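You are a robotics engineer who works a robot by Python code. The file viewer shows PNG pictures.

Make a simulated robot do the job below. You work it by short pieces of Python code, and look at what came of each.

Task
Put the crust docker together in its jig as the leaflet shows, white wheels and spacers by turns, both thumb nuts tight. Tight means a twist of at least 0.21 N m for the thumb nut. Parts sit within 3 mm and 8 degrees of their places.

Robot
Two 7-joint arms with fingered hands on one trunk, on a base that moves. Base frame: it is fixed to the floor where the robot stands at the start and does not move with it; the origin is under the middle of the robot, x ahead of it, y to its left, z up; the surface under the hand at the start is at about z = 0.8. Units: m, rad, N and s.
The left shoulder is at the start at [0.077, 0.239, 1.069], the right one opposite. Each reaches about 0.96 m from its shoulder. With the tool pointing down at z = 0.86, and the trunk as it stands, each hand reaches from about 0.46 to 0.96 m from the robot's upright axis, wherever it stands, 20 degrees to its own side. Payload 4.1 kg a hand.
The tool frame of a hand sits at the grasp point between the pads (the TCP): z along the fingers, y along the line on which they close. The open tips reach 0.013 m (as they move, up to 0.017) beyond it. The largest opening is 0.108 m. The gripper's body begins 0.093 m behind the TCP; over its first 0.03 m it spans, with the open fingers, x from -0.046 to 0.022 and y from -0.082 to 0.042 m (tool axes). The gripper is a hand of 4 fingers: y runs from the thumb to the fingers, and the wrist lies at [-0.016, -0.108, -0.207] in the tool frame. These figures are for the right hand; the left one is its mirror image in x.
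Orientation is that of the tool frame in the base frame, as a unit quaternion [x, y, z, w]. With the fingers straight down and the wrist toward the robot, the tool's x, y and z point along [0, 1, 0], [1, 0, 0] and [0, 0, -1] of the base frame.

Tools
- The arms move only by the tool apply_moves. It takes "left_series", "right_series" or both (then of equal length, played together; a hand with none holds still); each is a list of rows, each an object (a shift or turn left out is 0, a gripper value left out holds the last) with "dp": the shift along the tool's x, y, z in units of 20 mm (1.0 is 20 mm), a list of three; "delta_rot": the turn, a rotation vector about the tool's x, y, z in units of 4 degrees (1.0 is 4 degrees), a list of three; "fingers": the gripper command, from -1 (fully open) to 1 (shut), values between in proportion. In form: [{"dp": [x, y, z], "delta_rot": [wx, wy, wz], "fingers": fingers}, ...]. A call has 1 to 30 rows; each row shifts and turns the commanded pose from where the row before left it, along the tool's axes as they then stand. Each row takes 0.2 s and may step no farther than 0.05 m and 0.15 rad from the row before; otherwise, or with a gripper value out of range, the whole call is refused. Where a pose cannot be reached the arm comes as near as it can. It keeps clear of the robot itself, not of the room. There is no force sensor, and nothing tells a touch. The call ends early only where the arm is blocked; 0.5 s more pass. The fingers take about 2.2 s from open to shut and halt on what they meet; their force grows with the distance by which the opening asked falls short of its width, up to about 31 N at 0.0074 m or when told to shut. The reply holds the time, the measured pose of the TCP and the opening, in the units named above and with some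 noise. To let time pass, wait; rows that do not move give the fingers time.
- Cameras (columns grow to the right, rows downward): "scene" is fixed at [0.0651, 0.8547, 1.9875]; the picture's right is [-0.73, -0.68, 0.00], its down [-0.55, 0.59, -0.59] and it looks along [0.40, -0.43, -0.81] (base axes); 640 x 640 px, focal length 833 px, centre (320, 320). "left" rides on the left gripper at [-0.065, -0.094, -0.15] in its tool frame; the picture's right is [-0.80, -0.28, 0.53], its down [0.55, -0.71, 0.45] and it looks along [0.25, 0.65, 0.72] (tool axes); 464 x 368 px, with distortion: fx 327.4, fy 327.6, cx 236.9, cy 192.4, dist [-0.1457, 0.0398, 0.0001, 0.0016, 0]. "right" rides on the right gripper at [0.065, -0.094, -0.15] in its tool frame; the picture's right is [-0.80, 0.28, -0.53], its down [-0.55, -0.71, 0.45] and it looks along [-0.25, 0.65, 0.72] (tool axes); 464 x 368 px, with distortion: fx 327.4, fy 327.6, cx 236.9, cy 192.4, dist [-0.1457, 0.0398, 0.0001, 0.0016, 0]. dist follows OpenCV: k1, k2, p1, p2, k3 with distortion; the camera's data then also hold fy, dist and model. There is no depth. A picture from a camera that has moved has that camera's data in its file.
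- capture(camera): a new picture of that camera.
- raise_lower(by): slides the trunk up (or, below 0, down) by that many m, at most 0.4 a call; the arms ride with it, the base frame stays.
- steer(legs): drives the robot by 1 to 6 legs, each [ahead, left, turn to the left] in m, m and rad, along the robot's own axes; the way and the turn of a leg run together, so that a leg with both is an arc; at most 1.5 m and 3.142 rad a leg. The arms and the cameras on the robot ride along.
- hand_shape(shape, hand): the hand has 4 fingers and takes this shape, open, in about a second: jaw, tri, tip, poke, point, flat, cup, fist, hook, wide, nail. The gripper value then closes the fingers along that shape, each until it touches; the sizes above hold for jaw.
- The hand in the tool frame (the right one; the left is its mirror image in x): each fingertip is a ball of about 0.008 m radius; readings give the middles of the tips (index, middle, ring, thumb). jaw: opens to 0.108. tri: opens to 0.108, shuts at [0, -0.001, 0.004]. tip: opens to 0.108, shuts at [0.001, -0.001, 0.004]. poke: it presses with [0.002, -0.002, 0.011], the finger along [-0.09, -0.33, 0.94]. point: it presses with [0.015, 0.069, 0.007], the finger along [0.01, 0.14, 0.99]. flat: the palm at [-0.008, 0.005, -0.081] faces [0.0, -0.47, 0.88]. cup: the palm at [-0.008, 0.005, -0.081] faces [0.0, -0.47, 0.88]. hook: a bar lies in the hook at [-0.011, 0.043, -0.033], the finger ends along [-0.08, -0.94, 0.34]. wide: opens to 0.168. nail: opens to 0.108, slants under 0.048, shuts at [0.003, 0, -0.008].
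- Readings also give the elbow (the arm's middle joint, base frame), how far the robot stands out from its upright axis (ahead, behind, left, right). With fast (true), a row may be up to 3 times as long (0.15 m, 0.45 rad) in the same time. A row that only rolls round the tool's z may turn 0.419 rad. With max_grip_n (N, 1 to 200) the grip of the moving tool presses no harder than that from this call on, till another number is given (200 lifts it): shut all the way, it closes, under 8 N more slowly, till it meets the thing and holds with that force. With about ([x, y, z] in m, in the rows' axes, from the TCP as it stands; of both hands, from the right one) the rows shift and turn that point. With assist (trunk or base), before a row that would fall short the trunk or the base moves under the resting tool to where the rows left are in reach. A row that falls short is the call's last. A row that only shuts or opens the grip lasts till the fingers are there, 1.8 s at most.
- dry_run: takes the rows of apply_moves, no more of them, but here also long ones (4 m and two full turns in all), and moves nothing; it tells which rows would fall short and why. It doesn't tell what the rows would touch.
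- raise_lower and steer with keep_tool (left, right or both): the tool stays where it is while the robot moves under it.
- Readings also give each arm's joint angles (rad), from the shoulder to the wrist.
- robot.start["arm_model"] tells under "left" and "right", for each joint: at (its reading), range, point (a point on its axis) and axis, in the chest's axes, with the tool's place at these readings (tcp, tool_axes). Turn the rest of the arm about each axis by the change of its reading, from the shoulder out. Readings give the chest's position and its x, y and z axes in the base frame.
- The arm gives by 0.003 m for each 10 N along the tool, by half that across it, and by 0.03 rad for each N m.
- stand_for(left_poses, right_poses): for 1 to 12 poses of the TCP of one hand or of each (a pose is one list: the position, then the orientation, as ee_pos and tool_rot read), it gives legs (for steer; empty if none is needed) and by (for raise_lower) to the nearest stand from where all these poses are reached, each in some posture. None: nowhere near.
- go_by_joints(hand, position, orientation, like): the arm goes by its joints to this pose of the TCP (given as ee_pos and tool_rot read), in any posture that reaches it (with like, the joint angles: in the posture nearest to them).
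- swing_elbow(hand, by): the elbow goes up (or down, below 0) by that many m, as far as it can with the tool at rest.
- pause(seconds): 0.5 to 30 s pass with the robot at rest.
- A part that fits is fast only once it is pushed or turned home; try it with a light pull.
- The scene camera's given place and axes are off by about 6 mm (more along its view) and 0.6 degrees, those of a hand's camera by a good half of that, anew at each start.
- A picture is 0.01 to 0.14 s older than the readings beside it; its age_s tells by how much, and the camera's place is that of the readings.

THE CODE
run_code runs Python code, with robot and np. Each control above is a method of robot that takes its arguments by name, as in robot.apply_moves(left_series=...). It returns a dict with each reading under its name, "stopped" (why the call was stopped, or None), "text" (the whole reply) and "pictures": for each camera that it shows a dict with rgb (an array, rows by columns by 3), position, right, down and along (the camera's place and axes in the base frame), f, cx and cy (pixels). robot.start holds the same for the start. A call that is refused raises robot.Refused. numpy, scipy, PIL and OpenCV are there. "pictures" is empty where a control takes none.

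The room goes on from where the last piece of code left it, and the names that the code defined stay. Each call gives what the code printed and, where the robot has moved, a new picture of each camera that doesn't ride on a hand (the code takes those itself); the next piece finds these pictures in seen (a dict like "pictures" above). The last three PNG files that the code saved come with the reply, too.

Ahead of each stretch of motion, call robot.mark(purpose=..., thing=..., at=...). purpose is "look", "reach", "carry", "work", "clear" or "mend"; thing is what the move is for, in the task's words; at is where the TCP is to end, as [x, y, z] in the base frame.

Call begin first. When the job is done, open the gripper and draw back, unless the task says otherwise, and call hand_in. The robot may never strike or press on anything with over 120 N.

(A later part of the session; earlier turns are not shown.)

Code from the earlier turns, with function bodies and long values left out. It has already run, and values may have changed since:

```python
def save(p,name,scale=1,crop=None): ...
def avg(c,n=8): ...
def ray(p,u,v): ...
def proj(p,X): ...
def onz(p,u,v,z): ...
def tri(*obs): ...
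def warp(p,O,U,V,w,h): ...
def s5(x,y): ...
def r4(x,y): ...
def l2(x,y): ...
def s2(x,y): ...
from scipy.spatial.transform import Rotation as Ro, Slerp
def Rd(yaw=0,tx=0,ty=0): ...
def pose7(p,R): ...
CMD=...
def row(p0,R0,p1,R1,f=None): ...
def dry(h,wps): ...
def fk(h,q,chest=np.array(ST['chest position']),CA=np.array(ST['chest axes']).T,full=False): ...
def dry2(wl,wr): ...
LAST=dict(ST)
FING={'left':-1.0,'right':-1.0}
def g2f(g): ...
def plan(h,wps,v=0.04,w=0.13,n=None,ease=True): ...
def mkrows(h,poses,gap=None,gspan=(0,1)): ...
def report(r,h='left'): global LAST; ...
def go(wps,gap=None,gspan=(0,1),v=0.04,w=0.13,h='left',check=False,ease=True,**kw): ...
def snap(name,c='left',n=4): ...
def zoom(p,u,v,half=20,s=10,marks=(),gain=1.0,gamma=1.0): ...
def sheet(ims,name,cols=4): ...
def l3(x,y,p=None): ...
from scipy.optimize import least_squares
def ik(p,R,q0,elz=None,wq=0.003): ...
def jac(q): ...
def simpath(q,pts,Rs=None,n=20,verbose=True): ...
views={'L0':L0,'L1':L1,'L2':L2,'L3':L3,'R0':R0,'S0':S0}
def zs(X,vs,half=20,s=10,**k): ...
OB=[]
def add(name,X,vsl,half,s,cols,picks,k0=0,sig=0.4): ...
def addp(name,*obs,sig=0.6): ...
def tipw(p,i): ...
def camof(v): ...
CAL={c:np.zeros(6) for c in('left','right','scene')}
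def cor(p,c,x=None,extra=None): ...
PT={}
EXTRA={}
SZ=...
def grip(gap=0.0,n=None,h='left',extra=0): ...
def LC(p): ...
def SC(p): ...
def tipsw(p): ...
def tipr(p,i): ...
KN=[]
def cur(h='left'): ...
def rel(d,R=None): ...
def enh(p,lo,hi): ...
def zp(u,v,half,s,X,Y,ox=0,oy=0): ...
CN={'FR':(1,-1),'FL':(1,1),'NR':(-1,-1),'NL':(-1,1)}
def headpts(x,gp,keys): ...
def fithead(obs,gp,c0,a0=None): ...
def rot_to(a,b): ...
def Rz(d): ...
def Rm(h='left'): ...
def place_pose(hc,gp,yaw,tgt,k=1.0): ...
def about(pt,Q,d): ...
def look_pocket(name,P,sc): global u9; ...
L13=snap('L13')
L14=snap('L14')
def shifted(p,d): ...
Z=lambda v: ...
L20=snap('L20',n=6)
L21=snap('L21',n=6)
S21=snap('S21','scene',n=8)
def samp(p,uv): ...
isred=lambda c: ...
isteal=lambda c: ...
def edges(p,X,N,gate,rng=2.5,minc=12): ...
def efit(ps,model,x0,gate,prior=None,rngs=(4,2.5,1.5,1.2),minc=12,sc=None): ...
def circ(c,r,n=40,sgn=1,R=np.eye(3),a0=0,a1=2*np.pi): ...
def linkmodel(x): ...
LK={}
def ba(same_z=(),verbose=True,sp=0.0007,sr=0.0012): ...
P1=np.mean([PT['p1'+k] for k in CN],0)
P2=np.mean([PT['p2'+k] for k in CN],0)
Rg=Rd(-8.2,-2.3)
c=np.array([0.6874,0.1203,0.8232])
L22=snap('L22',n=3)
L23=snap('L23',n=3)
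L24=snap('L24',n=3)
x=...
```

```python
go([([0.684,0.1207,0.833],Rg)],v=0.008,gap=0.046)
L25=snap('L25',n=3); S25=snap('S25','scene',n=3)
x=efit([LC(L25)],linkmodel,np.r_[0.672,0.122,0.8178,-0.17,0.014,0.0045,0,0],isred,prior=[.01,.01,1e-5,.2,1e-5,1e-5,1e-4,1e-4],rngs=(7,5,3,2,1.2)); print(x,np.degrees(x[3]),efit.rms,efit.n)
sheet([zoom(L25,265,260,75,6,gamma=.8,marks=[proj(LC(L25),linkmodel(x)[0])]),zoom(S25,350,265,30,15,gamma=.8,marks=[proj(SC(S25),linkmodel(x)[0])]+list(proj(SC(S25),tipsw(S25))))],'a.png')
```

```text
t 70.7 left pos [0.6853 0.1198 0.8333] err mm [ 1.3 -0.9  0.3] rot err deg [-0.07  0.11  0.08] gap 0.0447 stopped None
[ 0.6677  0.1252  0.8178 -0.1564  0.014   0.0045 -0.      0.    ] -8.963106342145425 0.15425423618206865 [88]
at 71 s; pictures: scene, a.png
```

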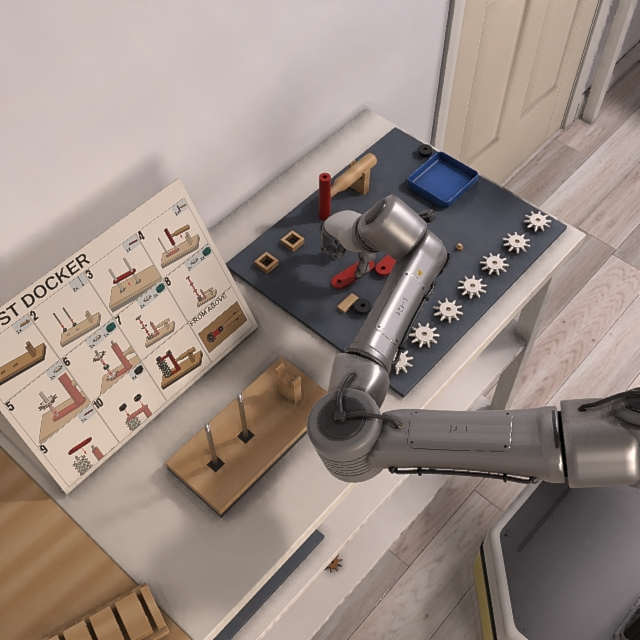

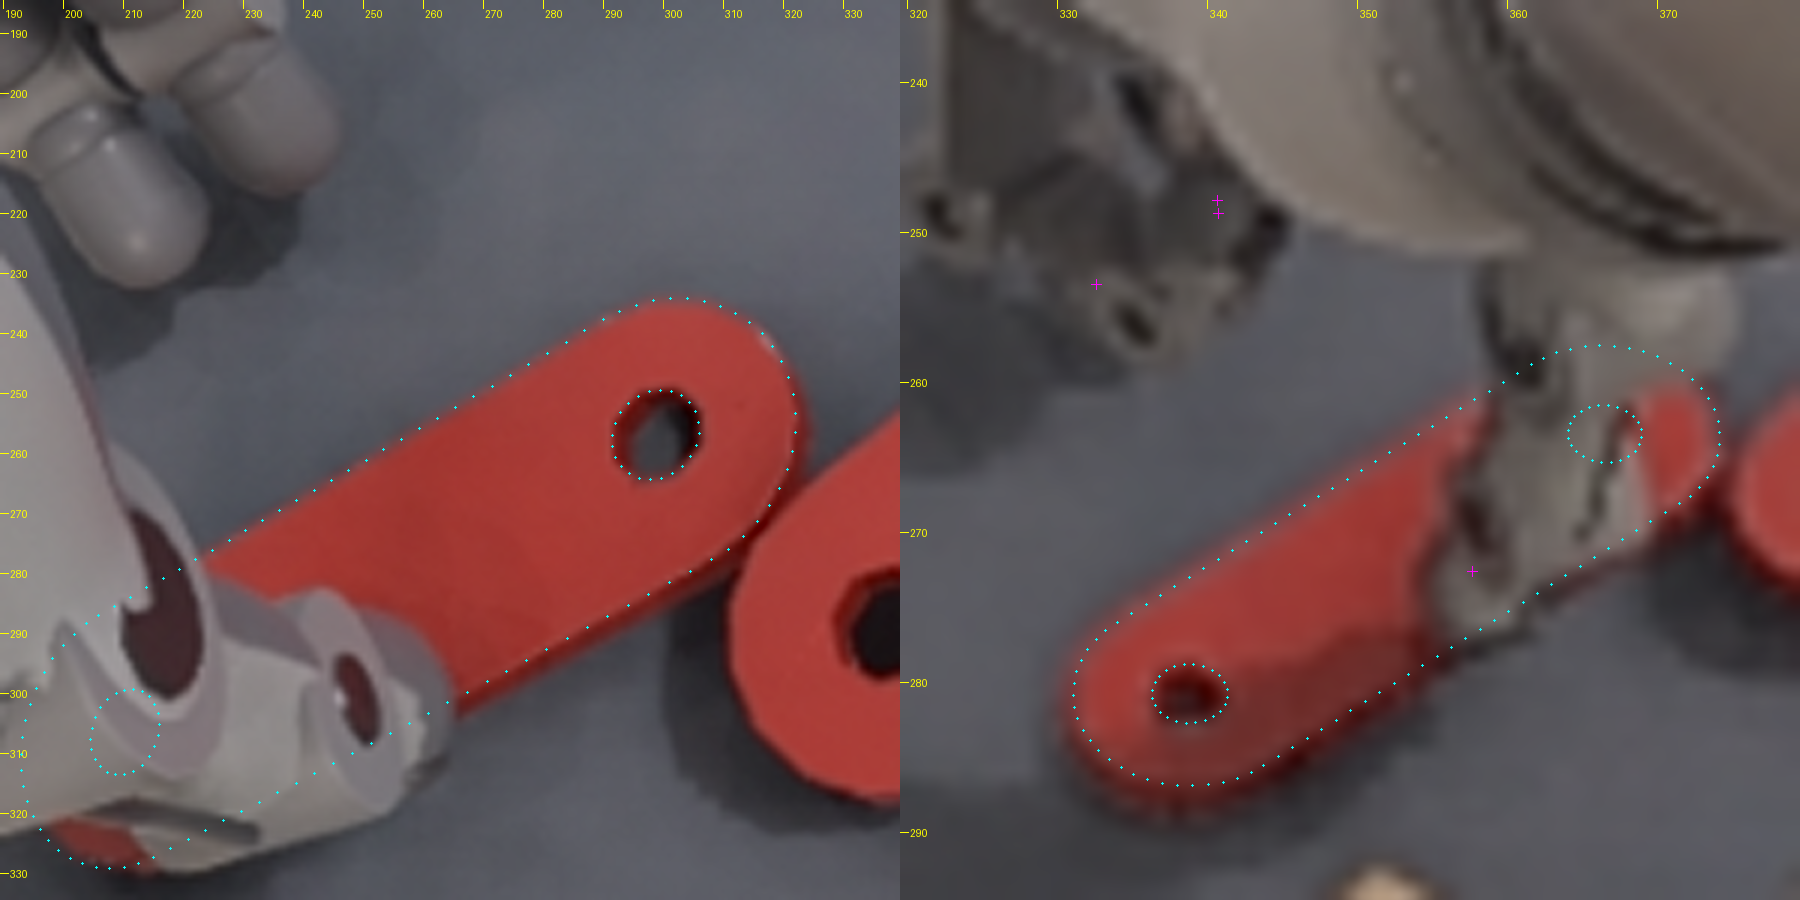

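```python
Rg=Rd(-9,-2.3)
go([([0.669,0.1253,0.831],Rg),([0.667,0.1257,0.8175],Rg)],v=0.008,gap=0.042); print(LAST['left_fingertips'])
L26=snap('L26',n=3)
x=efit([LC(L26)],linkmodel,x,isred,prior=[.01,.01,1e-5,.2,1e-5,1e-5,1e-4,1e-4]); print(x,np.degrees(x[3]),efit.rms,efit.n)
sheet([zoom(L26,255,250,75,6,gamma=.8,marks=[proj(LC(L26),linkmodel(x)[0])])],'a.png')
```

```text
t 72.2 left pos [0.6666 0.1254 0.8246] err mm [-0.4 -0.3  7.1] rot err deg [-0.03  0.43 -0.09] gap 0.042 stopped None
[[-0.0101, 0.0294, 0.0036], [0.0096, 0.03, 0.0043], [0.0261, -0.008, -0.0598], [0.0023, -0.03, 0.0031]]
[ 0.6677  0.126   0.8178 -0.1574  0.014   0.0045  0.      0.    ] -9.017738371266342 0.10811875609708058 [92]
at 72 s; pictures: scene, a.png
```

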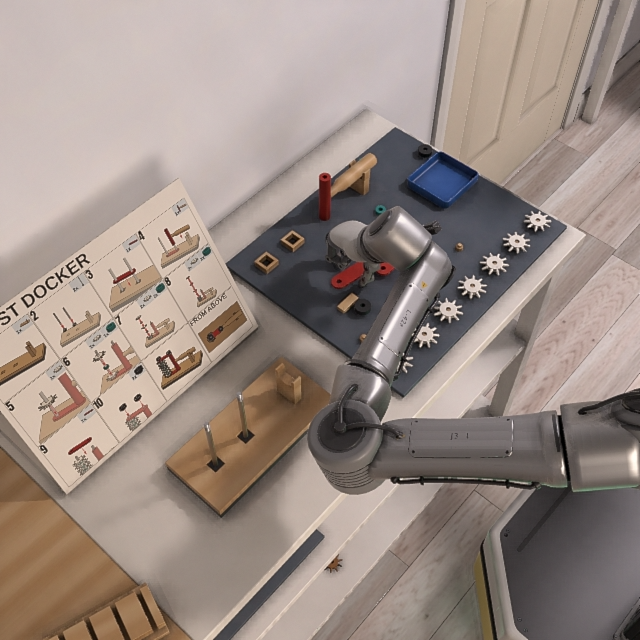

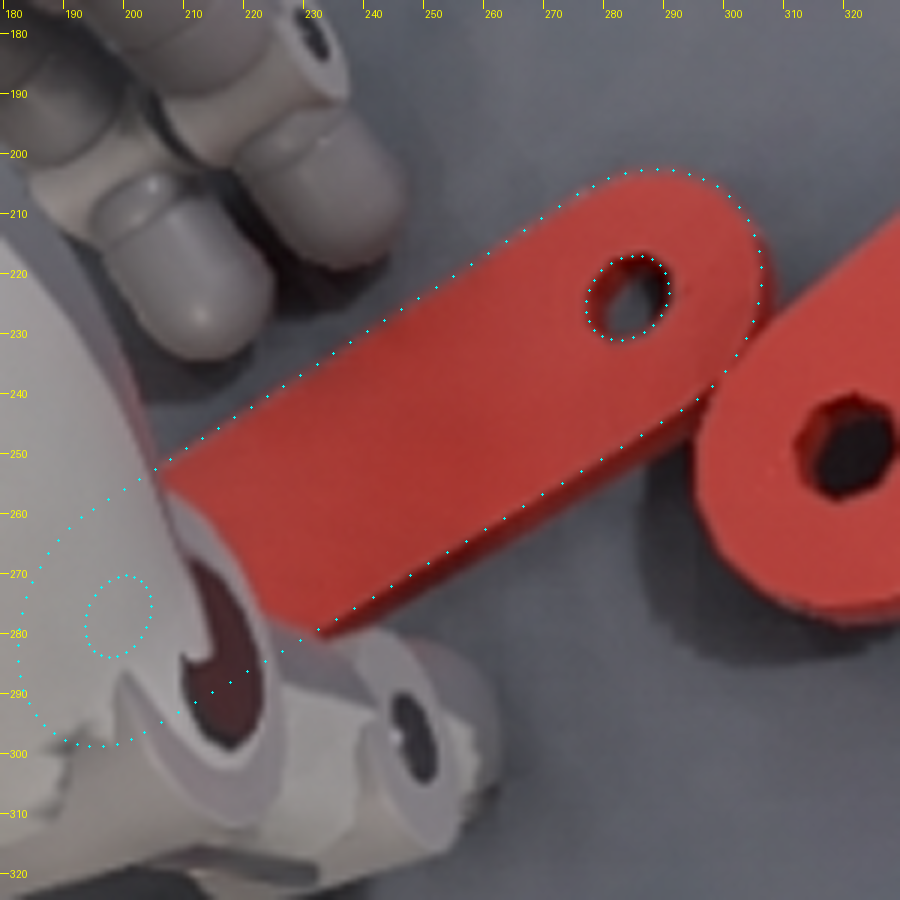

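```python
Rg=Rd(-9,0)
go([([0.667,0.1257,0.842],Rg)],v=0.015)
r=robot.hand_shape(shape='nail',hand='left'); FING['left']=-1.0; report(r); print(r['left_fingertips'])
go([([0.6672,0.1257,0.834],Rg)],v=0.002,gap=0.038,max_grip_n=30); print(LAST['left_fingertips'])
L27=snap('L27',n=3)
sheet([zoom(L27,255,250,75,6,gamma=.8,marks=list(proj(LC(L27),tipsw(L27))))],'a.png')
```

```text
t 73.1 left pos [0.6673 0.1239 0.8422] err mm [ 0.3 -1.8  0.2] rot err deg [-0.17 -0.15 -0.24] gap 0.0416 stopped None
t 74.0 left pos [0.667  0.1236 0.8426] err mm [ 0.  -2.1  0.6] rot err deg [-0.17 -0.15 -0.24] gap 0.1057 stopped None
[[0.0001, 0.0612, 0.003], [0.0101, -0.0035, -0.0486], [0.0261, -0.008, -0.0598], [0.0071, -0.0603, 0.0018]]
t 77.3 left pos [0.6682 0.1262 0.834 ] err mm [1.  0.5 0. ] rot err deg [-0.17 -0.15 -0.24] gap 0.0368 stopped None
[[-0.0011, 0.0256, -0.0078], [0.0101, -0.0041, -0.051], [0.0261, -0.008, -0.0598], [0.001, -0.0256, -0.0088]]
at 77 s; pictures: scene, a.png
```

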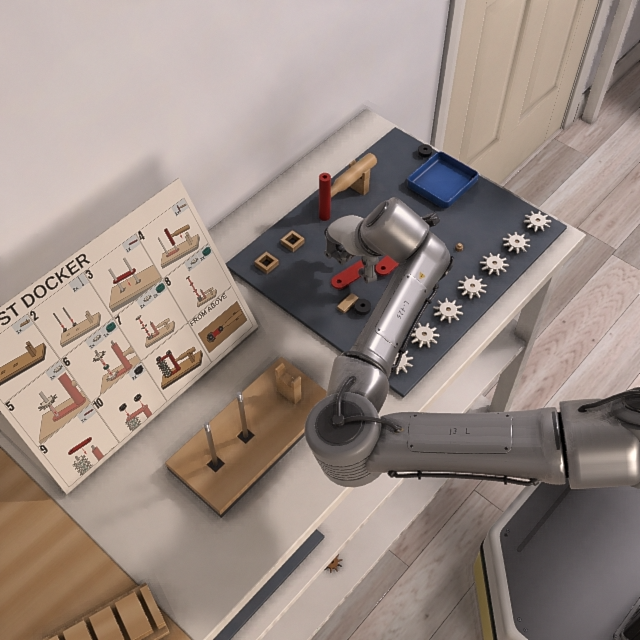

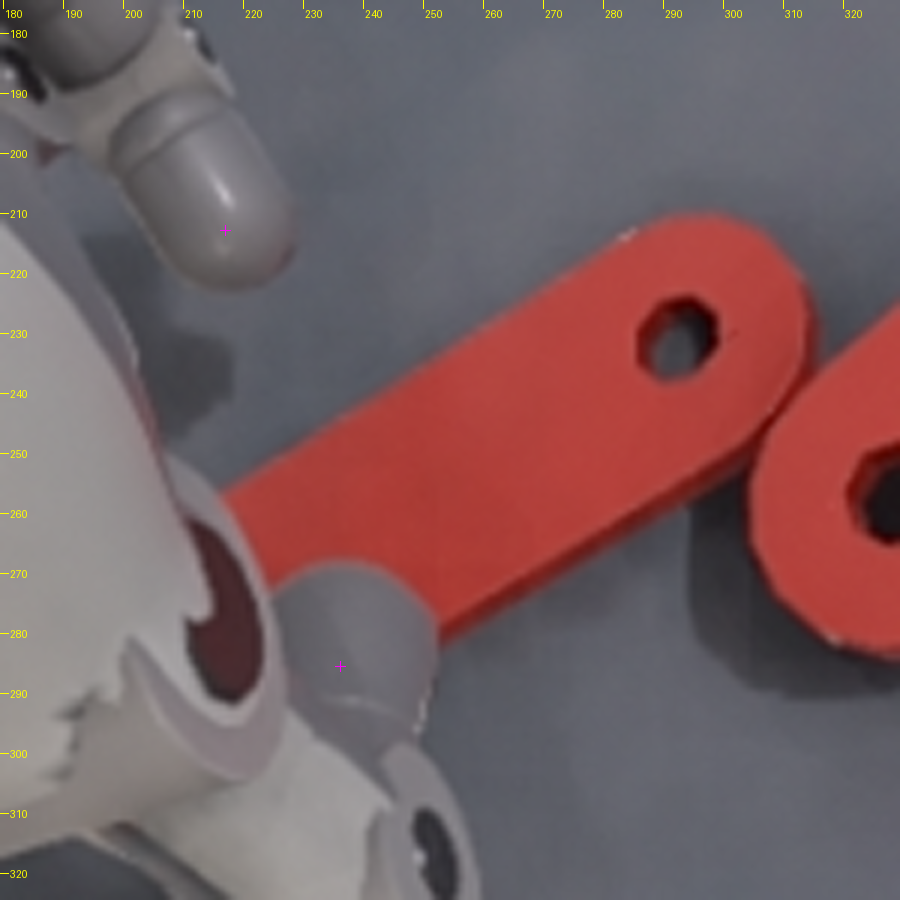

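```python
go([([0.6675,0.1258,0.8118],Rg)],v=0.008); print(LAST['left_fingertips'])
L28=snap('L28',n=2)
grip(0,5,extra=2)
L29=snap('L29',n=3)
sheet([zoom(L28,255,250,75,6,gamma=.8),zoom(L29,255,250,75,6,gamma=.8)],'a.png')
```

```text
t 78.4 left pos [0.6683 0.1238 0.8112] err mm [ 0.8 -2.  -0.6] rot err deg [-0.17 -0.15 -0.24] gap 0.0387 stopped None
[[-0.0007, 0.0266, -0.0088], [0.0098, -0.004, -0.0498], [0.0261, -0.008, -0.0598], [0.0008, -0.0276, -0.0086]]
t 80.3 left pos [0.6677 0.1242 0.8129] err mm [ 0.2 -1.6  1.1] rot err deg [-0.17 -0.15 -0.24] gap 0.0231 stopped None
  tips [[-0.0025, 0.0176, -0.0079], [0.0086, -0.0041, -0.0594], [0.0269, -0.0074, -0.0686], [0.0005, -0.0205, -0.0092]]
at 80 s; pictures: scene, a.png
```

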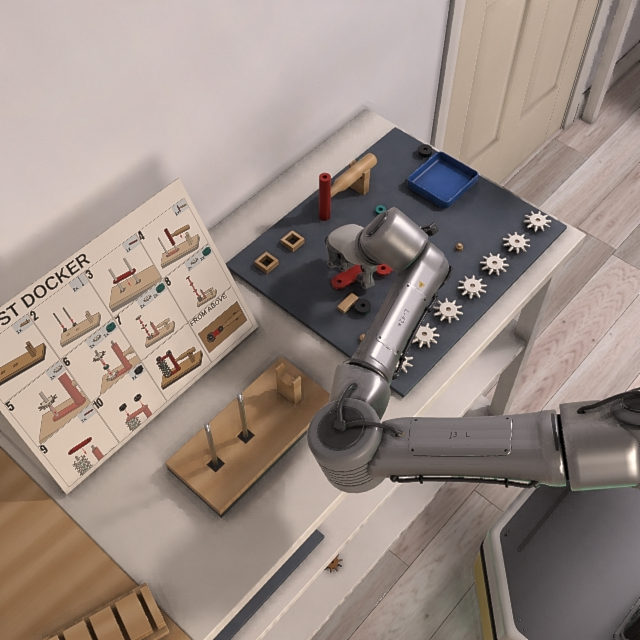

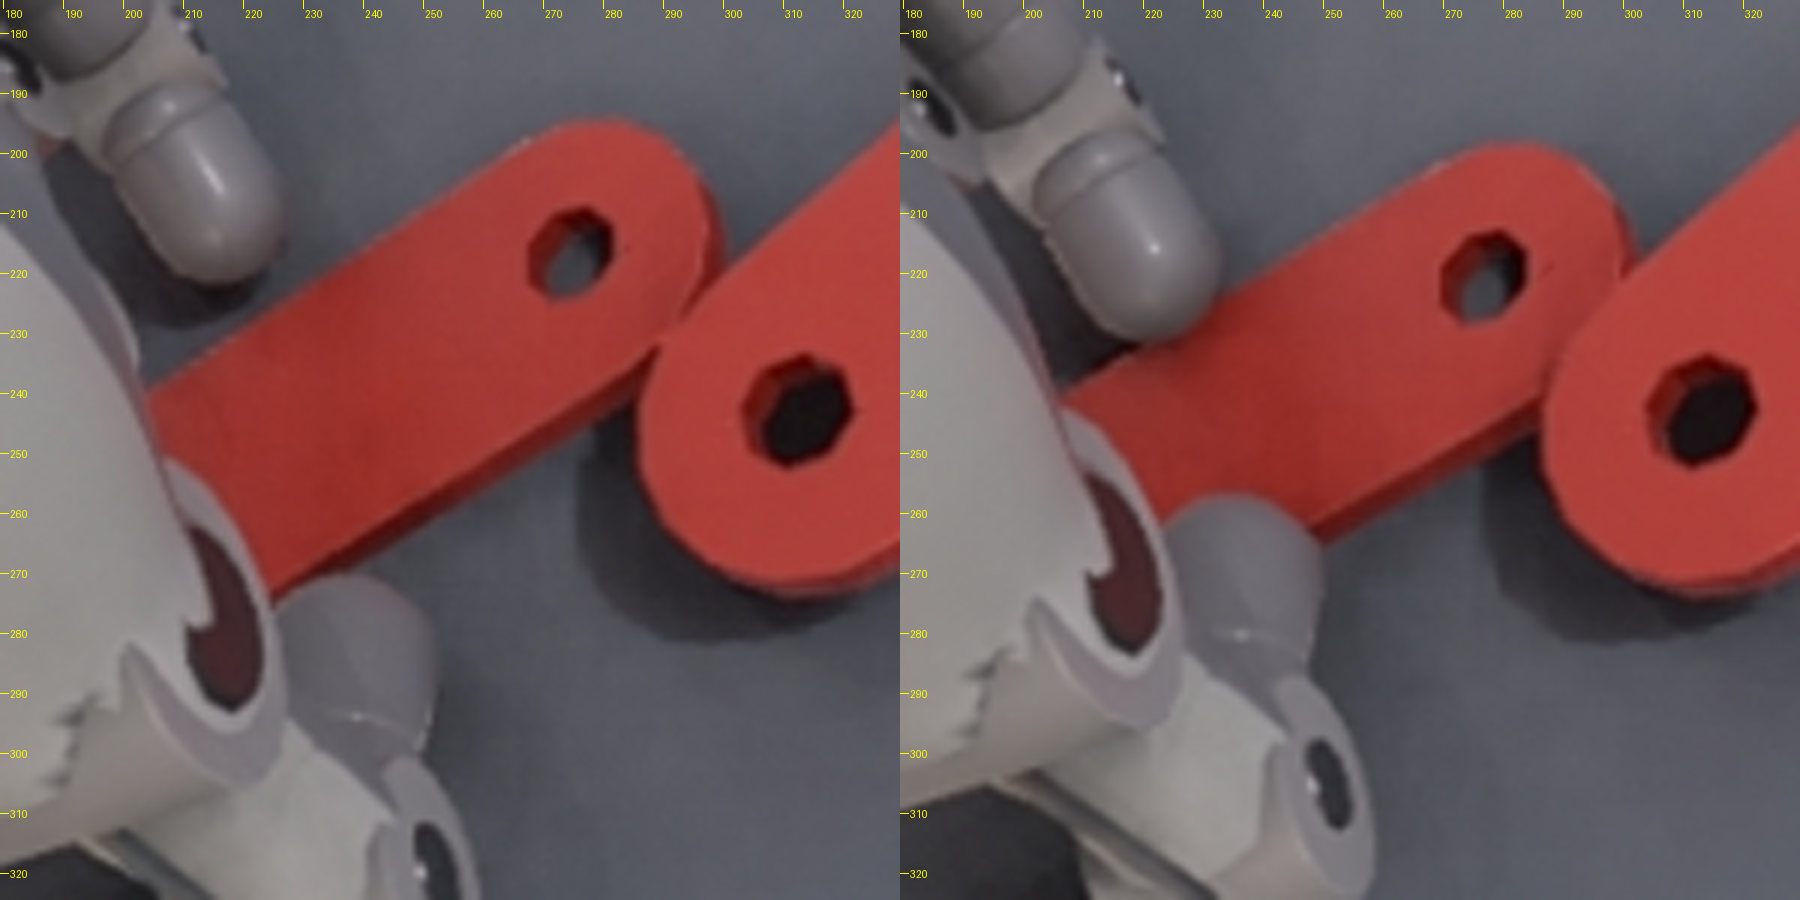

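```python
robot.mark(purpose='carry',thing='first link',at=[0.569,0.524,0.93])
go([rel([0,0,0.032])],v=0.008); print(LAST['left_fingertips'])
L30=snap('L30',n=3); S30=snap('S30','scene',n=3)
sheet([zoom(L30,255,250,75,6,gamma=.8),zoom(S30,350,258,30,15,gamma=.8)],'a.png')
```

```text
t 81.8 left pos [0.6684 0.126  0.8437] err mm [ 0.9  0.2 -0.1] rot err deg [-0.17 -0.15 -0.24] gap 0.0225 stopped None
[[-0.0025, 0.0176, -0.0079], [0.0085, -0.003, -0.0624], [0.0272, -0.0059, -0.0691], [0.0005, -0.0205, -0.0092]]
at 82 s; pictures: scene, a.png
```

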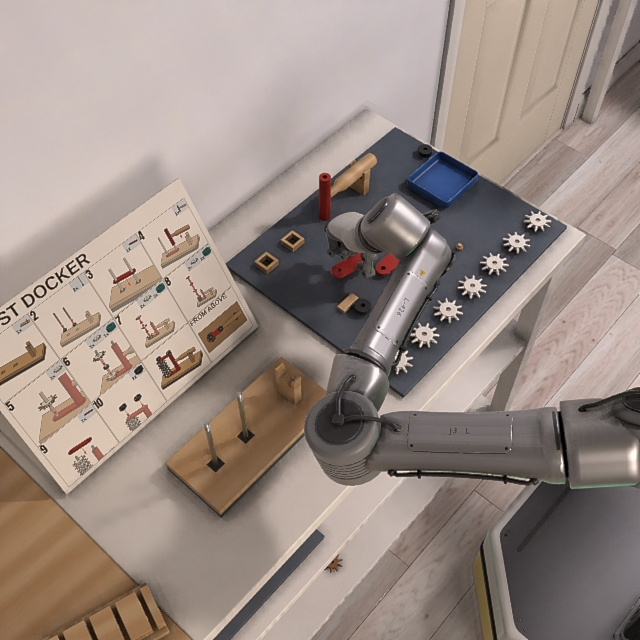

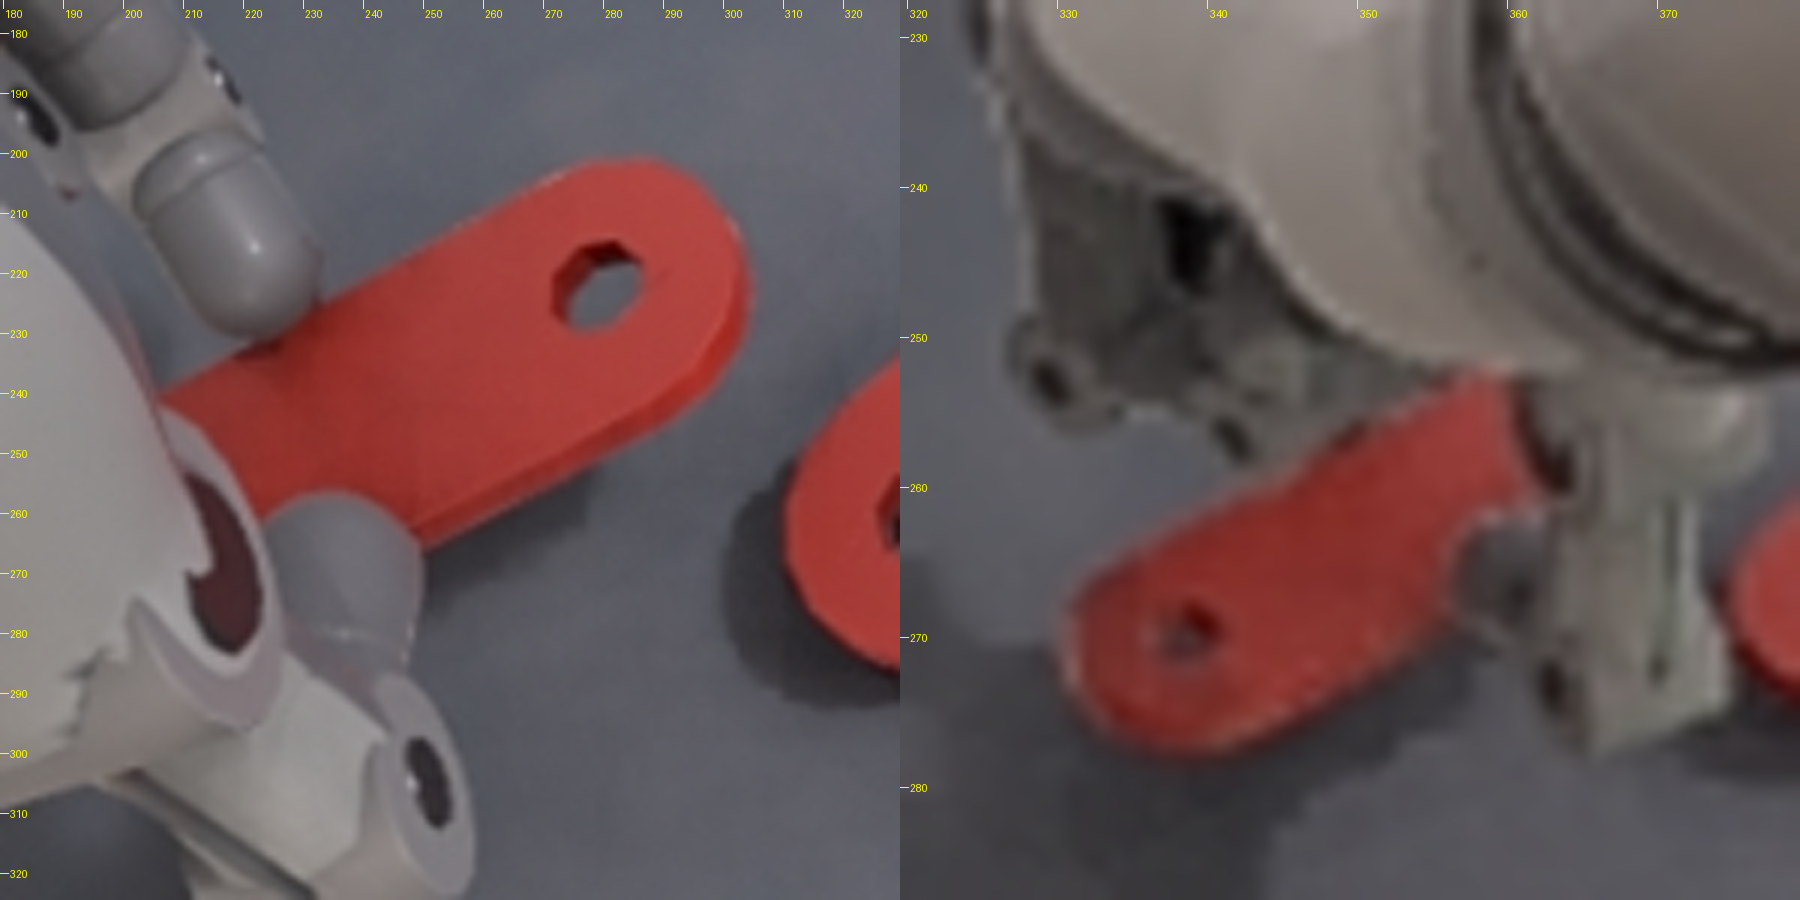

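```python
def linkR(x): return Ro.from_rotvec([x[6],x[7],0]).as_matrix()@Ro.from_euler('z',x[3]).as_matrix()
def holes(x): R=linkR(x); return x[:3]+R[:,1]*0.0325, x[:3]-R[:,1]*0.0325
PRI=[.01,.01,.01,.2,1e-5,1e-5,.3,.1]
x0=np.r_[0.666,0.126,0.8495,-0.18,0.014,0.0045,0.05,0]
x=efit([LC(L30),SC(S30)],linkmodel,x0,isred,prior=PRI); print(x,np.degrees(x[[3,6,7]]),efit.rms,efit.n,x[:3]-cur())
x1=efit([LC(L30)],linkmodel,x,isred,prior=PRI); print(x1,np.degrees(x1[[3,6,7]]),efit.rms,efit.n,x1[:3]-cur())
sheet([zoom(L30,255,250,75,6,gamma=.8,marks=[proj(LC(L30),linkmodel(x)[0])]),zoom(S30,350,258,30,15,gamma=.8,marks=[proj(SC(S30),linkmodel(x)[0])])],'a.png')
```

```text
[ 0.6665  0.1275  0.8482 -0.1658  0.014   0.0045  0.1034  0.0049] [-9.4997  5.9246  0.2784] 0.17657806795210873 [77, 73] [-0.0019  0.0015  0.0045]
[ 0.6666  0.1275  0.848  -0.1694  0.014   0.0045  0.1003  0.0078] [-9.7048  5.7486  0.4497] 0.13308584469278956 [77] [-0.0018  0.0015  0.0043]
at 82 s; pictures: a.png
```

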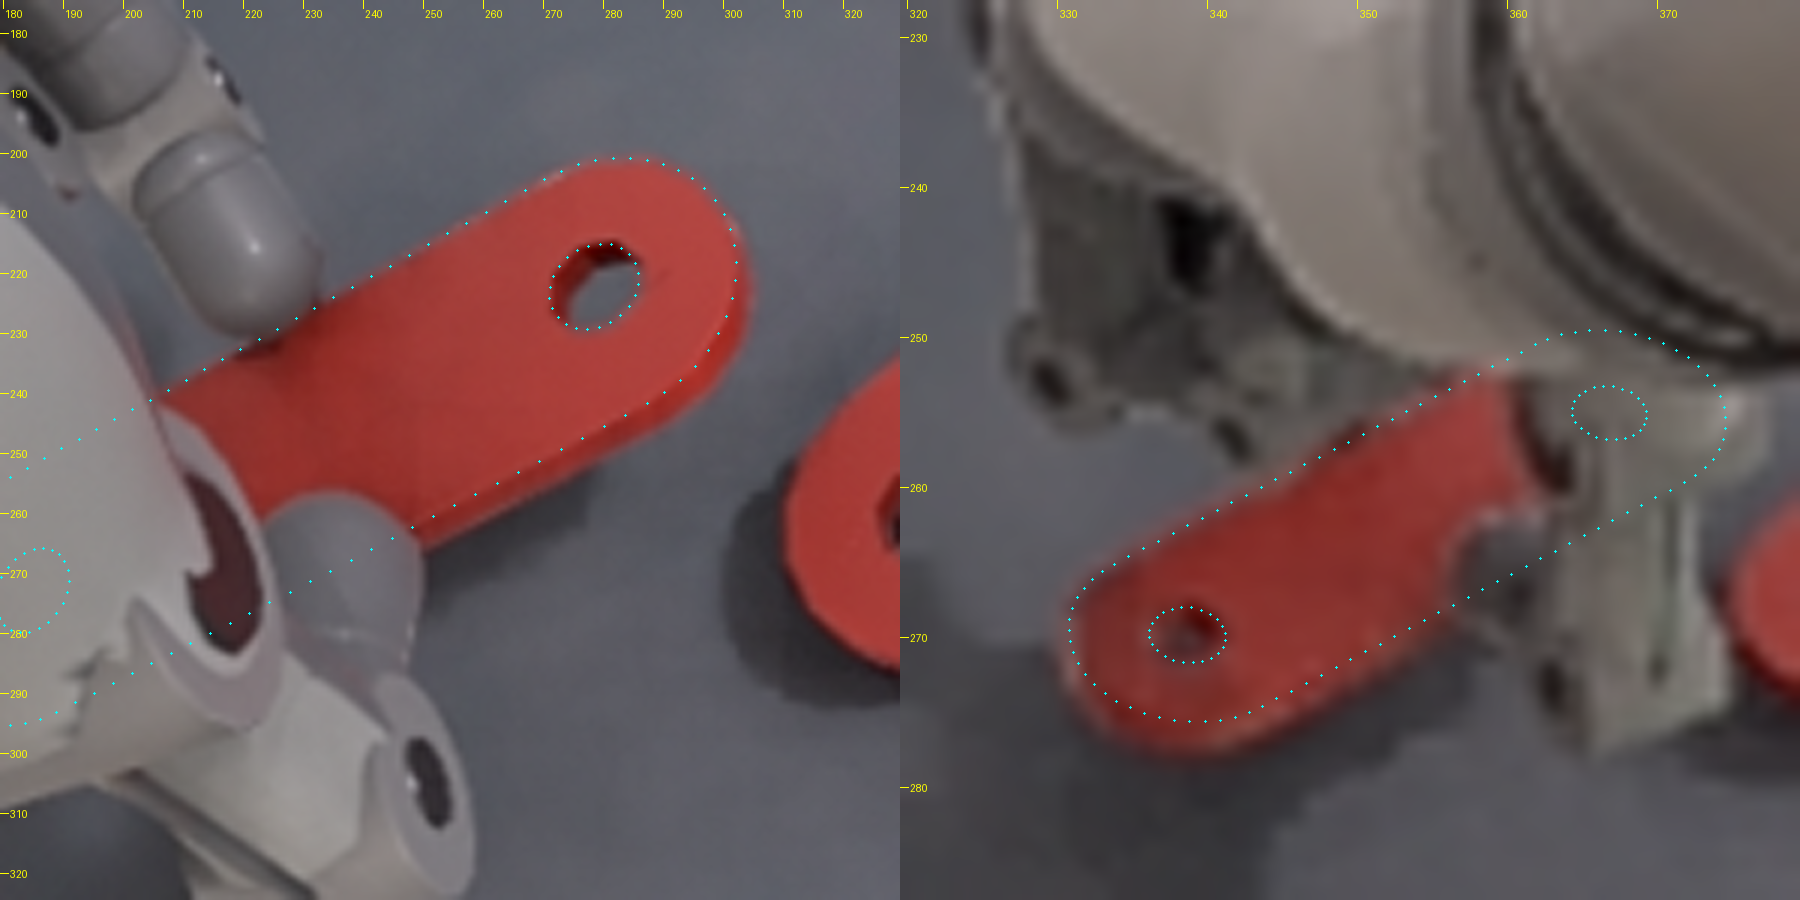

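```python
T1=np.array([0.5683,0.5564,0.9548]); T2=np.array([0.5693,0.4912,0.9548]); JY=0.9
def hand_for(xc,Rc,tc,Rt):
    # hand pose that brings a held part from (xc,Rc) [as measured from the readings] to (tc,Rt)
    Q=Rt@Rc.T; return (np.array(tc)-Q@(xc-cur()),Q@CMD['left'][1])
w=hand_for(x[:3],linkR(x),(T1+T2)/2+[0,0,0.018],Rz(JY)); print(w[0])
mid=Ro.from_matrix([CMD['left'][1],w[1]]).mean().as_matrix()
go([([0.66,0.15,0.91],CMD['left'][1]),([0.61,0.32,0.98],mid),([0.575,0.48,0.99],w[1]),w],v=0.035,check=True)
print(LAST['left_joint angles'],LAST['left_fingertips'])
L31=snap('L31',n=4); S31=snap('S31','scene',n=4)
x0=np.r_[cur()+(T1+T2)/2+[0,0,0.018]-w[0],np.radians(JY),0.014,0.0045,0,0]
x=efit([LC(L31)],linkmodel,x0,isred,prior=PRI,rngs=(7,5,3,2,1.2,1.2)); print(x,np.degrees(x[[3,6,7]]),efit.rms,efit.n,x[:3]-cur())
def sqs(P): return np.array([PT[P+k] for k in CN])
sheet([zoom(L31,280,260,90,5,gamma=.8,marks=[proj(LC(L31),linkmodel(x)[0])]+list(proj(LC(L31),np.vstack([sqs('p1'),sqs('p2'),T1,T2])))),zoom(S31,220,420,50,9,gamma=.8,marks=[proj(SC(S31),linkmodel(x)[0])])],'a.png')
```

```text
[0.571  0.5222 0.9685]
t 85.8 left pos [0.5702 0.5206 0.9696] err mm [-0.8 -1.6  1.1] rot err deg [0.2  0.23 0.13] gap 0.0225 stopped None
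[0.651, 1.868, -0.634, 2.002, 1.581, -0.836, 0.595] [[-0.0025, 0.0176, -0.0079], [0.0085, -0.003, -0.0624], [0.0272, -0.0059, -0.0691], [0.0007, -0.0184, -0.0094]]
[ 0.5703  0.5211  0.9688  0.0086  0.014   0.0045  0.0598 -0.2043] [  0.4938   3.4238 -11.703 ] 0.1650295730550065 [62] [ 0.0001  0.0005 -0.0008]
at 86 s; pictures: scene, a.png
```

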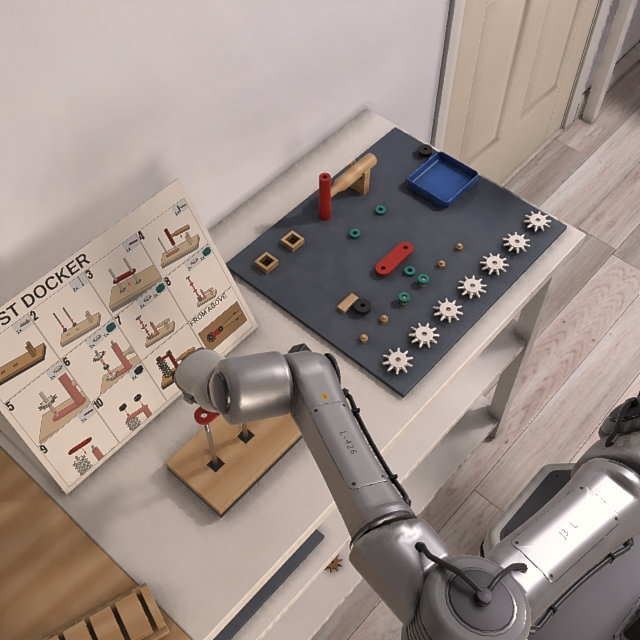

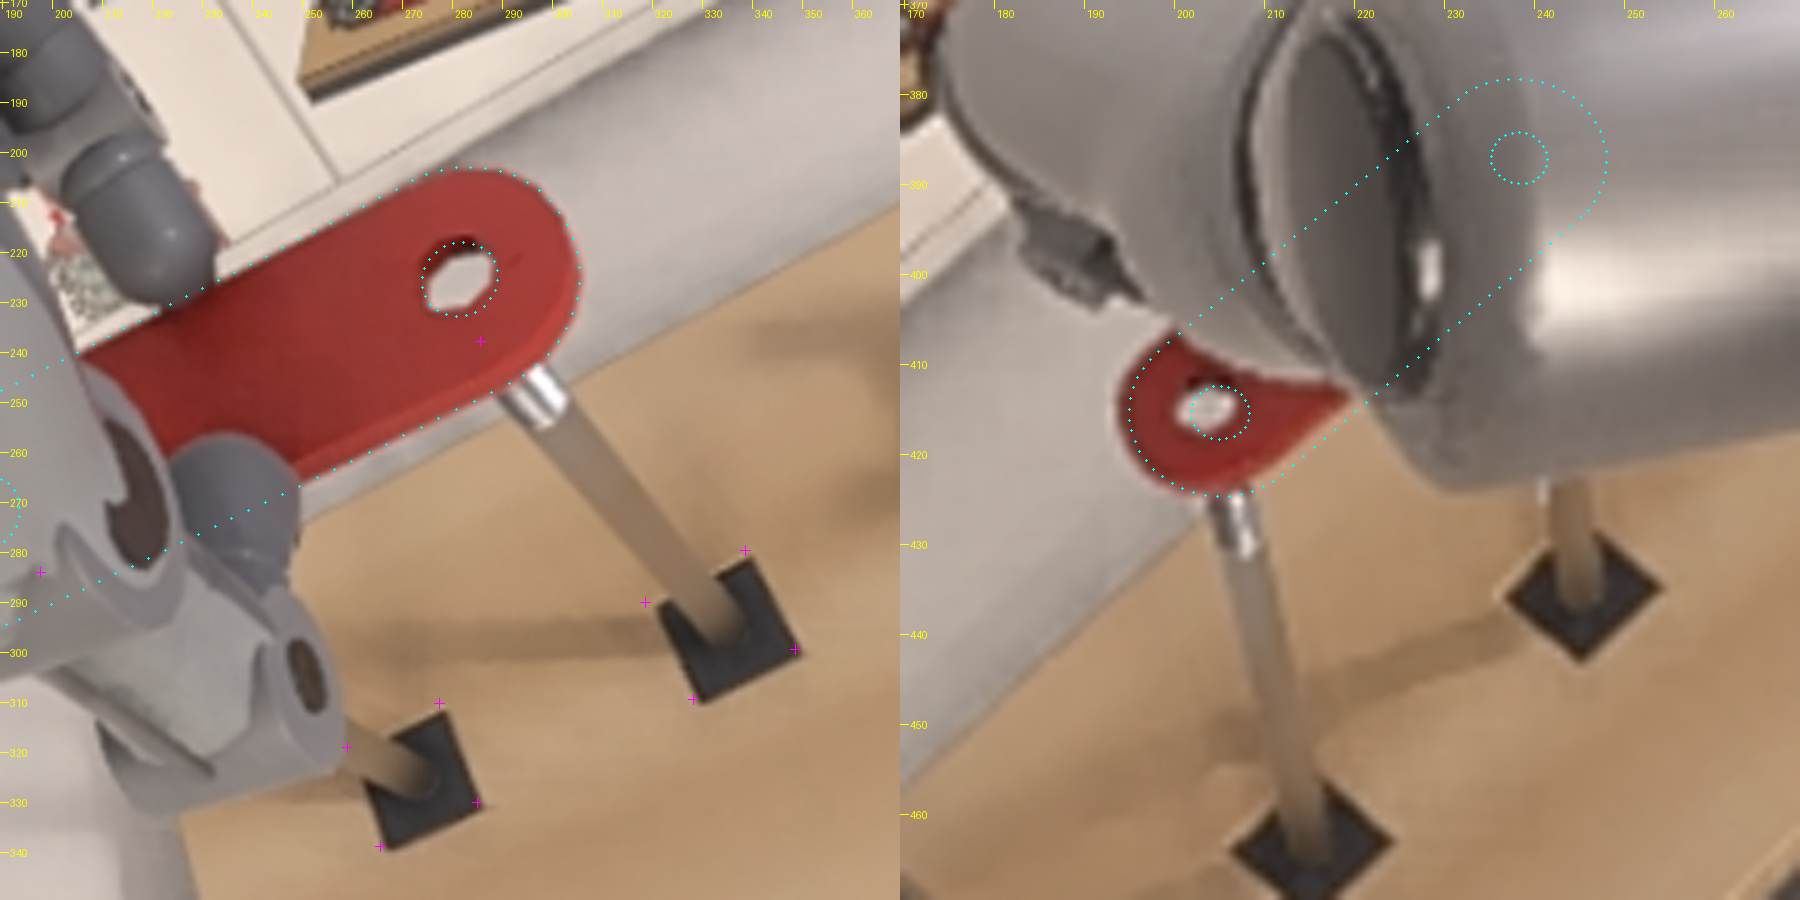

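```python
def efit(ps,model,x0,gate,prior=None,rngs=(4,2.5,1.5,1.2),minc=12,sc=None,xp=None):
    x=np.array(x0,float); x0=x.copy() if xp is None else np.array(xp,float)
    for rng in rngs:
        ref=[x.copy() for p in ps]
        E=[edges(p,*model(x,p,x),gate,rng,minc) for p in ps]; xr=x.copy()
        E=[(np.array([e[0] for e in ee],int),np.array([e[1] for e in ee]).reshape(-1,2),np.array([e[2] for e in ee]).reshape(-1,2)) for ee in E]
        def f(x):
            r=[((proj(p,model(x,p,xr)[0][i])-uv)*nn).sum(1)/0.3 for p,(i,uv,nn) in zip(ps,E) if len(i)]
            if prior is not None: r.append((x-x0)/np.array(prior)*3)
            return np.concatenate(r)
        s=least_squares(f,x,x_scale=np.minimum(prior,0.02) if prior is not None else 1e-3,loss='cauchy',f_scale=1.5 if rng<3 else 4); x=s.x
    efit.E=E; efit.rms=round(float(np.median(np.abs(s.fun))*0.3),2); efit.n=[len(e[0]) for e in E]
    return x
link0=linkmodel; LT=0.006
def linkm(x,p,xr=None):
    X,N=link0(x); Xr,Nr=link0(x if xr is None else xr); vis=((p['position']-Xr)*Nr).sum(1)>0; vis[48:96]=False
    return X-np.outer(vis,linkR(x)[:,2])*(x[8] if len(x)>8 else LT),N
iswood=lambda c:(c[...,0]>1.13*c[...,1])&(c[...,0]<1.7*c[...,1])&(c[...,1]>1.15*c[...,2])&(c[...,0]>80)
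def seg(a,b,nrm,n):
    t=np.linspace(0,1,n)[:,None]; return np.array(a)+t*(np.array(b)-np.array(a)),np.tile(np.array(nrm,float),(n,1))
RJ=Rz(JY); JZ=P1[2]
def jigm0(g,pockets=True):
    # g: far x, left y, right y (jig axes about P1), yaw
    R=Ro.from_euler('z',g[3]).as_matrix(); W=lambda a,b:P1+R@[a,b,0]; ex,ey=R[:,0],R[:,1]
    parts=[seg(W(g[0],g[2]+.003),W(g[0],g[1]-.003),ex,70),seg(W(-.055,g[1]),W(g[0]-.003,g[1]),ey,40)]
    if pockets:
        for P in(P1,P2):
            for a,b in((ex,ey),(ey,ex)):
                for s in(1,-1): parts.append(seg(P+s*a*0.0103-b*0.008,P+s*a*0.0103+b*0.008,-s*a,8))
    return np.vstack([a for a,b in parts]),np.vstack([b for a,b in parts])
def LX(n): return cor(views[n],'left',None,EXTRA[n])
JG=efit([LX('L8'),LX('L13'),LX('L20'),LX('L0')],lambda g,p,r=None:jigm0(g,False),[0.0615,0.052,-0.208,np.radians(JY)],iswood,prior=[.01,.02,1e-5,.05],rngs=(7,4,2,1.2)); print(JG,np.degrees(JG[3]),efit.rms,efit.n)
def camfix(L,pockets=False,verbose=True):
    p=LC(L); X,N=jigm0(JG,pockets); c=L['cmd'][0]-np.array(L['rd']['left_ee_pos'])
    d=efit([p],lambda d,p,r=None:(X-d,N),c/2,iswood,prior=[.001,.001,.0005],rngs=(3,2,1.2))
    if verbose: print('camfix mm',(d*1000).round(1),'cmd-read',(c*1000).round(1),efit.rms,efit.n)
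    return shifted(p,d),d
for n in('L8','L13','L20'): print(EXTRA[n][:3]*1000); camfix(views[n],True); camfix(views[n],False)
C31,d31=camfix(L31,True)
xx=efit([LC(L21)],linkm,np.r_[LK['l1'],0.006],isred,prior=[.01,.01,.01,.2,1e-5,1e-5,1e-4,1e-4,.004]); print('thick',xx)
xx=efit([LC(L27)],linkm,np.r_[0.6677,0.126,0.8178,-0.157,0.014,0.0045,0,0,0.006],isred,prior=[.01,.01,.01,.2,1e-5,1e-5,1e-4,1e-4,.004]); print('thick',xx); LT=xx[8]
x0=np.r_[0.5688,0.5238,0.972,np.radians(JY),0.014,0.0045,0.05,0]
x=efit([C31],linkm,x0,isred,prior=PRI,rngs=(5,3,2,1.2,1.2)); print(x,np.degrees(x[[3,6,7]]),efit.rms,efit.n)
x=efit([C31,SC(S31)],linkm,x,isred,prior=PRI); print(x,np.degrees(x[[3,6,7]]),efit.rms,efit.n); h1,h2=holes(x); print(h1-T1,h2-T2)
sheet([zoom(L31,280,260,90,5,gamma=.8,marks=[proj(C31,linkm(x,C31)[0]),proj(C31,jigm0(JG)[0])]+list(proj(C31,np.vstack([T1,T2])))),zoom(S31,220,420,50,9,gamma=.8,marks=[proj(SC(S31),linkm(x,SC(S31))[0])])],'a.png')
```

```text
[ 0.0614  0.0503 -0.208   0.0181] 1.0383523976982347 0.14 [99, 103, 66, 110]
[ 1.0607 -0.0949 -0.1404]
camfix mm [ 1.1 -0.5  0.4] cmd-read [0.  0.4 1.4] 0.12 [163]
camfix mm [ 1.  -0.7  0.7] cmd-read [0.  0.4 1.4] 0.12 [99]
[ 0.8757 -0.2074  0.2222]
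camfix mm [ 0.6 -0.5  1.5] cmd-read [-0.6  0.6  0.3] 0.1 [164]
camfix mm [ 1.3 -0.   0.1] cmd-read [-0.6  0.6  0.3] 0.08 [104]
[-0.1386  0.0918  0.2011]
camfix mm [-0.3  0.1 -0.2] cmd-read [-0.6  0.3 -0.3] 0.1 [123]
camfix mm [-0.4  0.3 -0.1] cmd-read [-0.6  0.3 -0.3] 0.08 [65]
camfix mm [1.5 0.8 0.2] cmd-read [ 0.8  1.6 -1.1] 0.09 [122]
thick [ 0.6895  0.1207  0.8161 -0.1461  0.014   0.0043 -0.     -0.      0.0046]
thick [ 0.6682  0.1246  0.8177 -0.1567  0.014   0.0045  0.     -0.      0.0043]
[ 0.5722  0.5221  0.9705  0.0146  0.014   0.0045  0.0614 -0.032 ] [ 0.8351  3.5179 -1.8336] 0.13 [73]
[ 0.5717  0.522   0.9715  0.0057  0.014   0.0045  0.052  -0.0118] [ 0.3249  2.9771 -0.674 ] 0.19 [72, 55]
[ 0.0032 -0.0019  0.0184] [ 0.0026 -0.0016  0.015 ]
at 86 s; pictures: a.png
```

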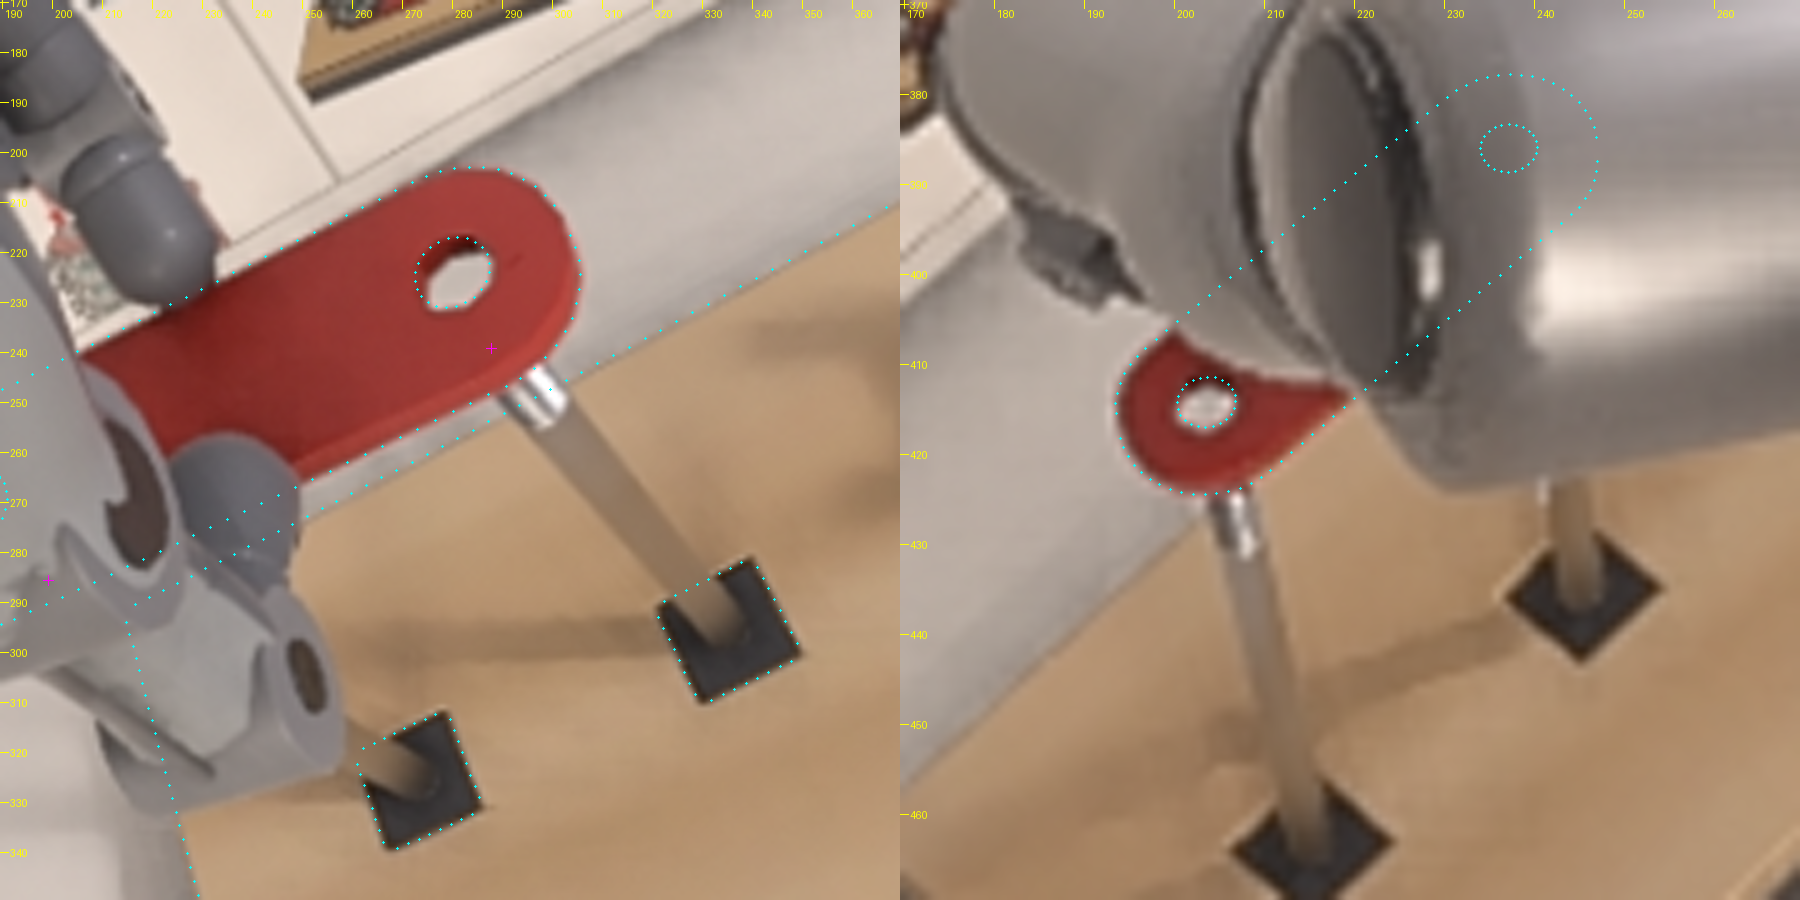

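```python
LT=0.0047
def link_look(name,x0,pockets=True):
    L=snap('L'+name,n=4); S=snap('S'+name,'scene',n=4); C,d=camfix(L,pockets)
    x=efit([C],linkm,x0,isred,prior=PRI,rngs=(4,2,1.2,1.2)); print('hand only',x[:3],np.degrees(x[[3,6,7]]),efit.rms,efit.n)
    x=efit([C,SC(S)],linkm,x,isred,prior=PRI); print('both',x[:3],np.degrees(x[[3,6,7]]),efit.rms,efit.n); h1,h2=holes(x); print('holes-tips mm',((h1-T1)*1000).round(1),((h2-T2)*1000).round(1))
    sheet([zoom(L,275,245,50,9,gamma=.8,marks=[proj(C,linkm(x,C)[0])]+list(proj(C,np.vstack([T1,T2])))),zoom(S,*proj(SC(S),h1)+[8,0],30,15,gamma=.8,marks=[proj(SC(S),linkm(x,SC(S))[0])])],'a.png')
    return x
def link_move(x,tc,tilt=0.0,**k):
    Rt=Ro.from_euler('x',tilt,degrees=True).as_matrix()@Rz(JY); go([about(x[:3],Rt@linkR(x).T,np.array(tc)-x[:3])],**k)
    return np.r_[tc,np.radians(JY),0.014,0.0045,np.radians(tilt),0]
x0=link_move(x,(T1+T2)/2+[0,0,LT+0.003],0.5,v=0.005)
x=link_look('32',x0)
```

```text
t 86.7 left pos [0.5689 0.5227 0.9598] err mm [ 0.8 -1.2  0.3] rot err deg [-0.01 -0.03 -0.01] gap 0.0225 stopped None
camfix mm [ 0.1 -0.4 -0.9] cmd-read [-0.8  1.2 -0.3] 0.13 [106]
hand only [0.5692 0.5244 0.9615] [0.8762 0.6692 0.2454] 0.1 [78]
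both [0.5685 0.5242 0.9632] [-0.4661 -0.4168  2.3818] 0.21 [77, 39]
holes-tips mm [0.4 0.3 8.1] [-1.1  0.5  8.6]
at 87 s; pictures: scene, a.png
```

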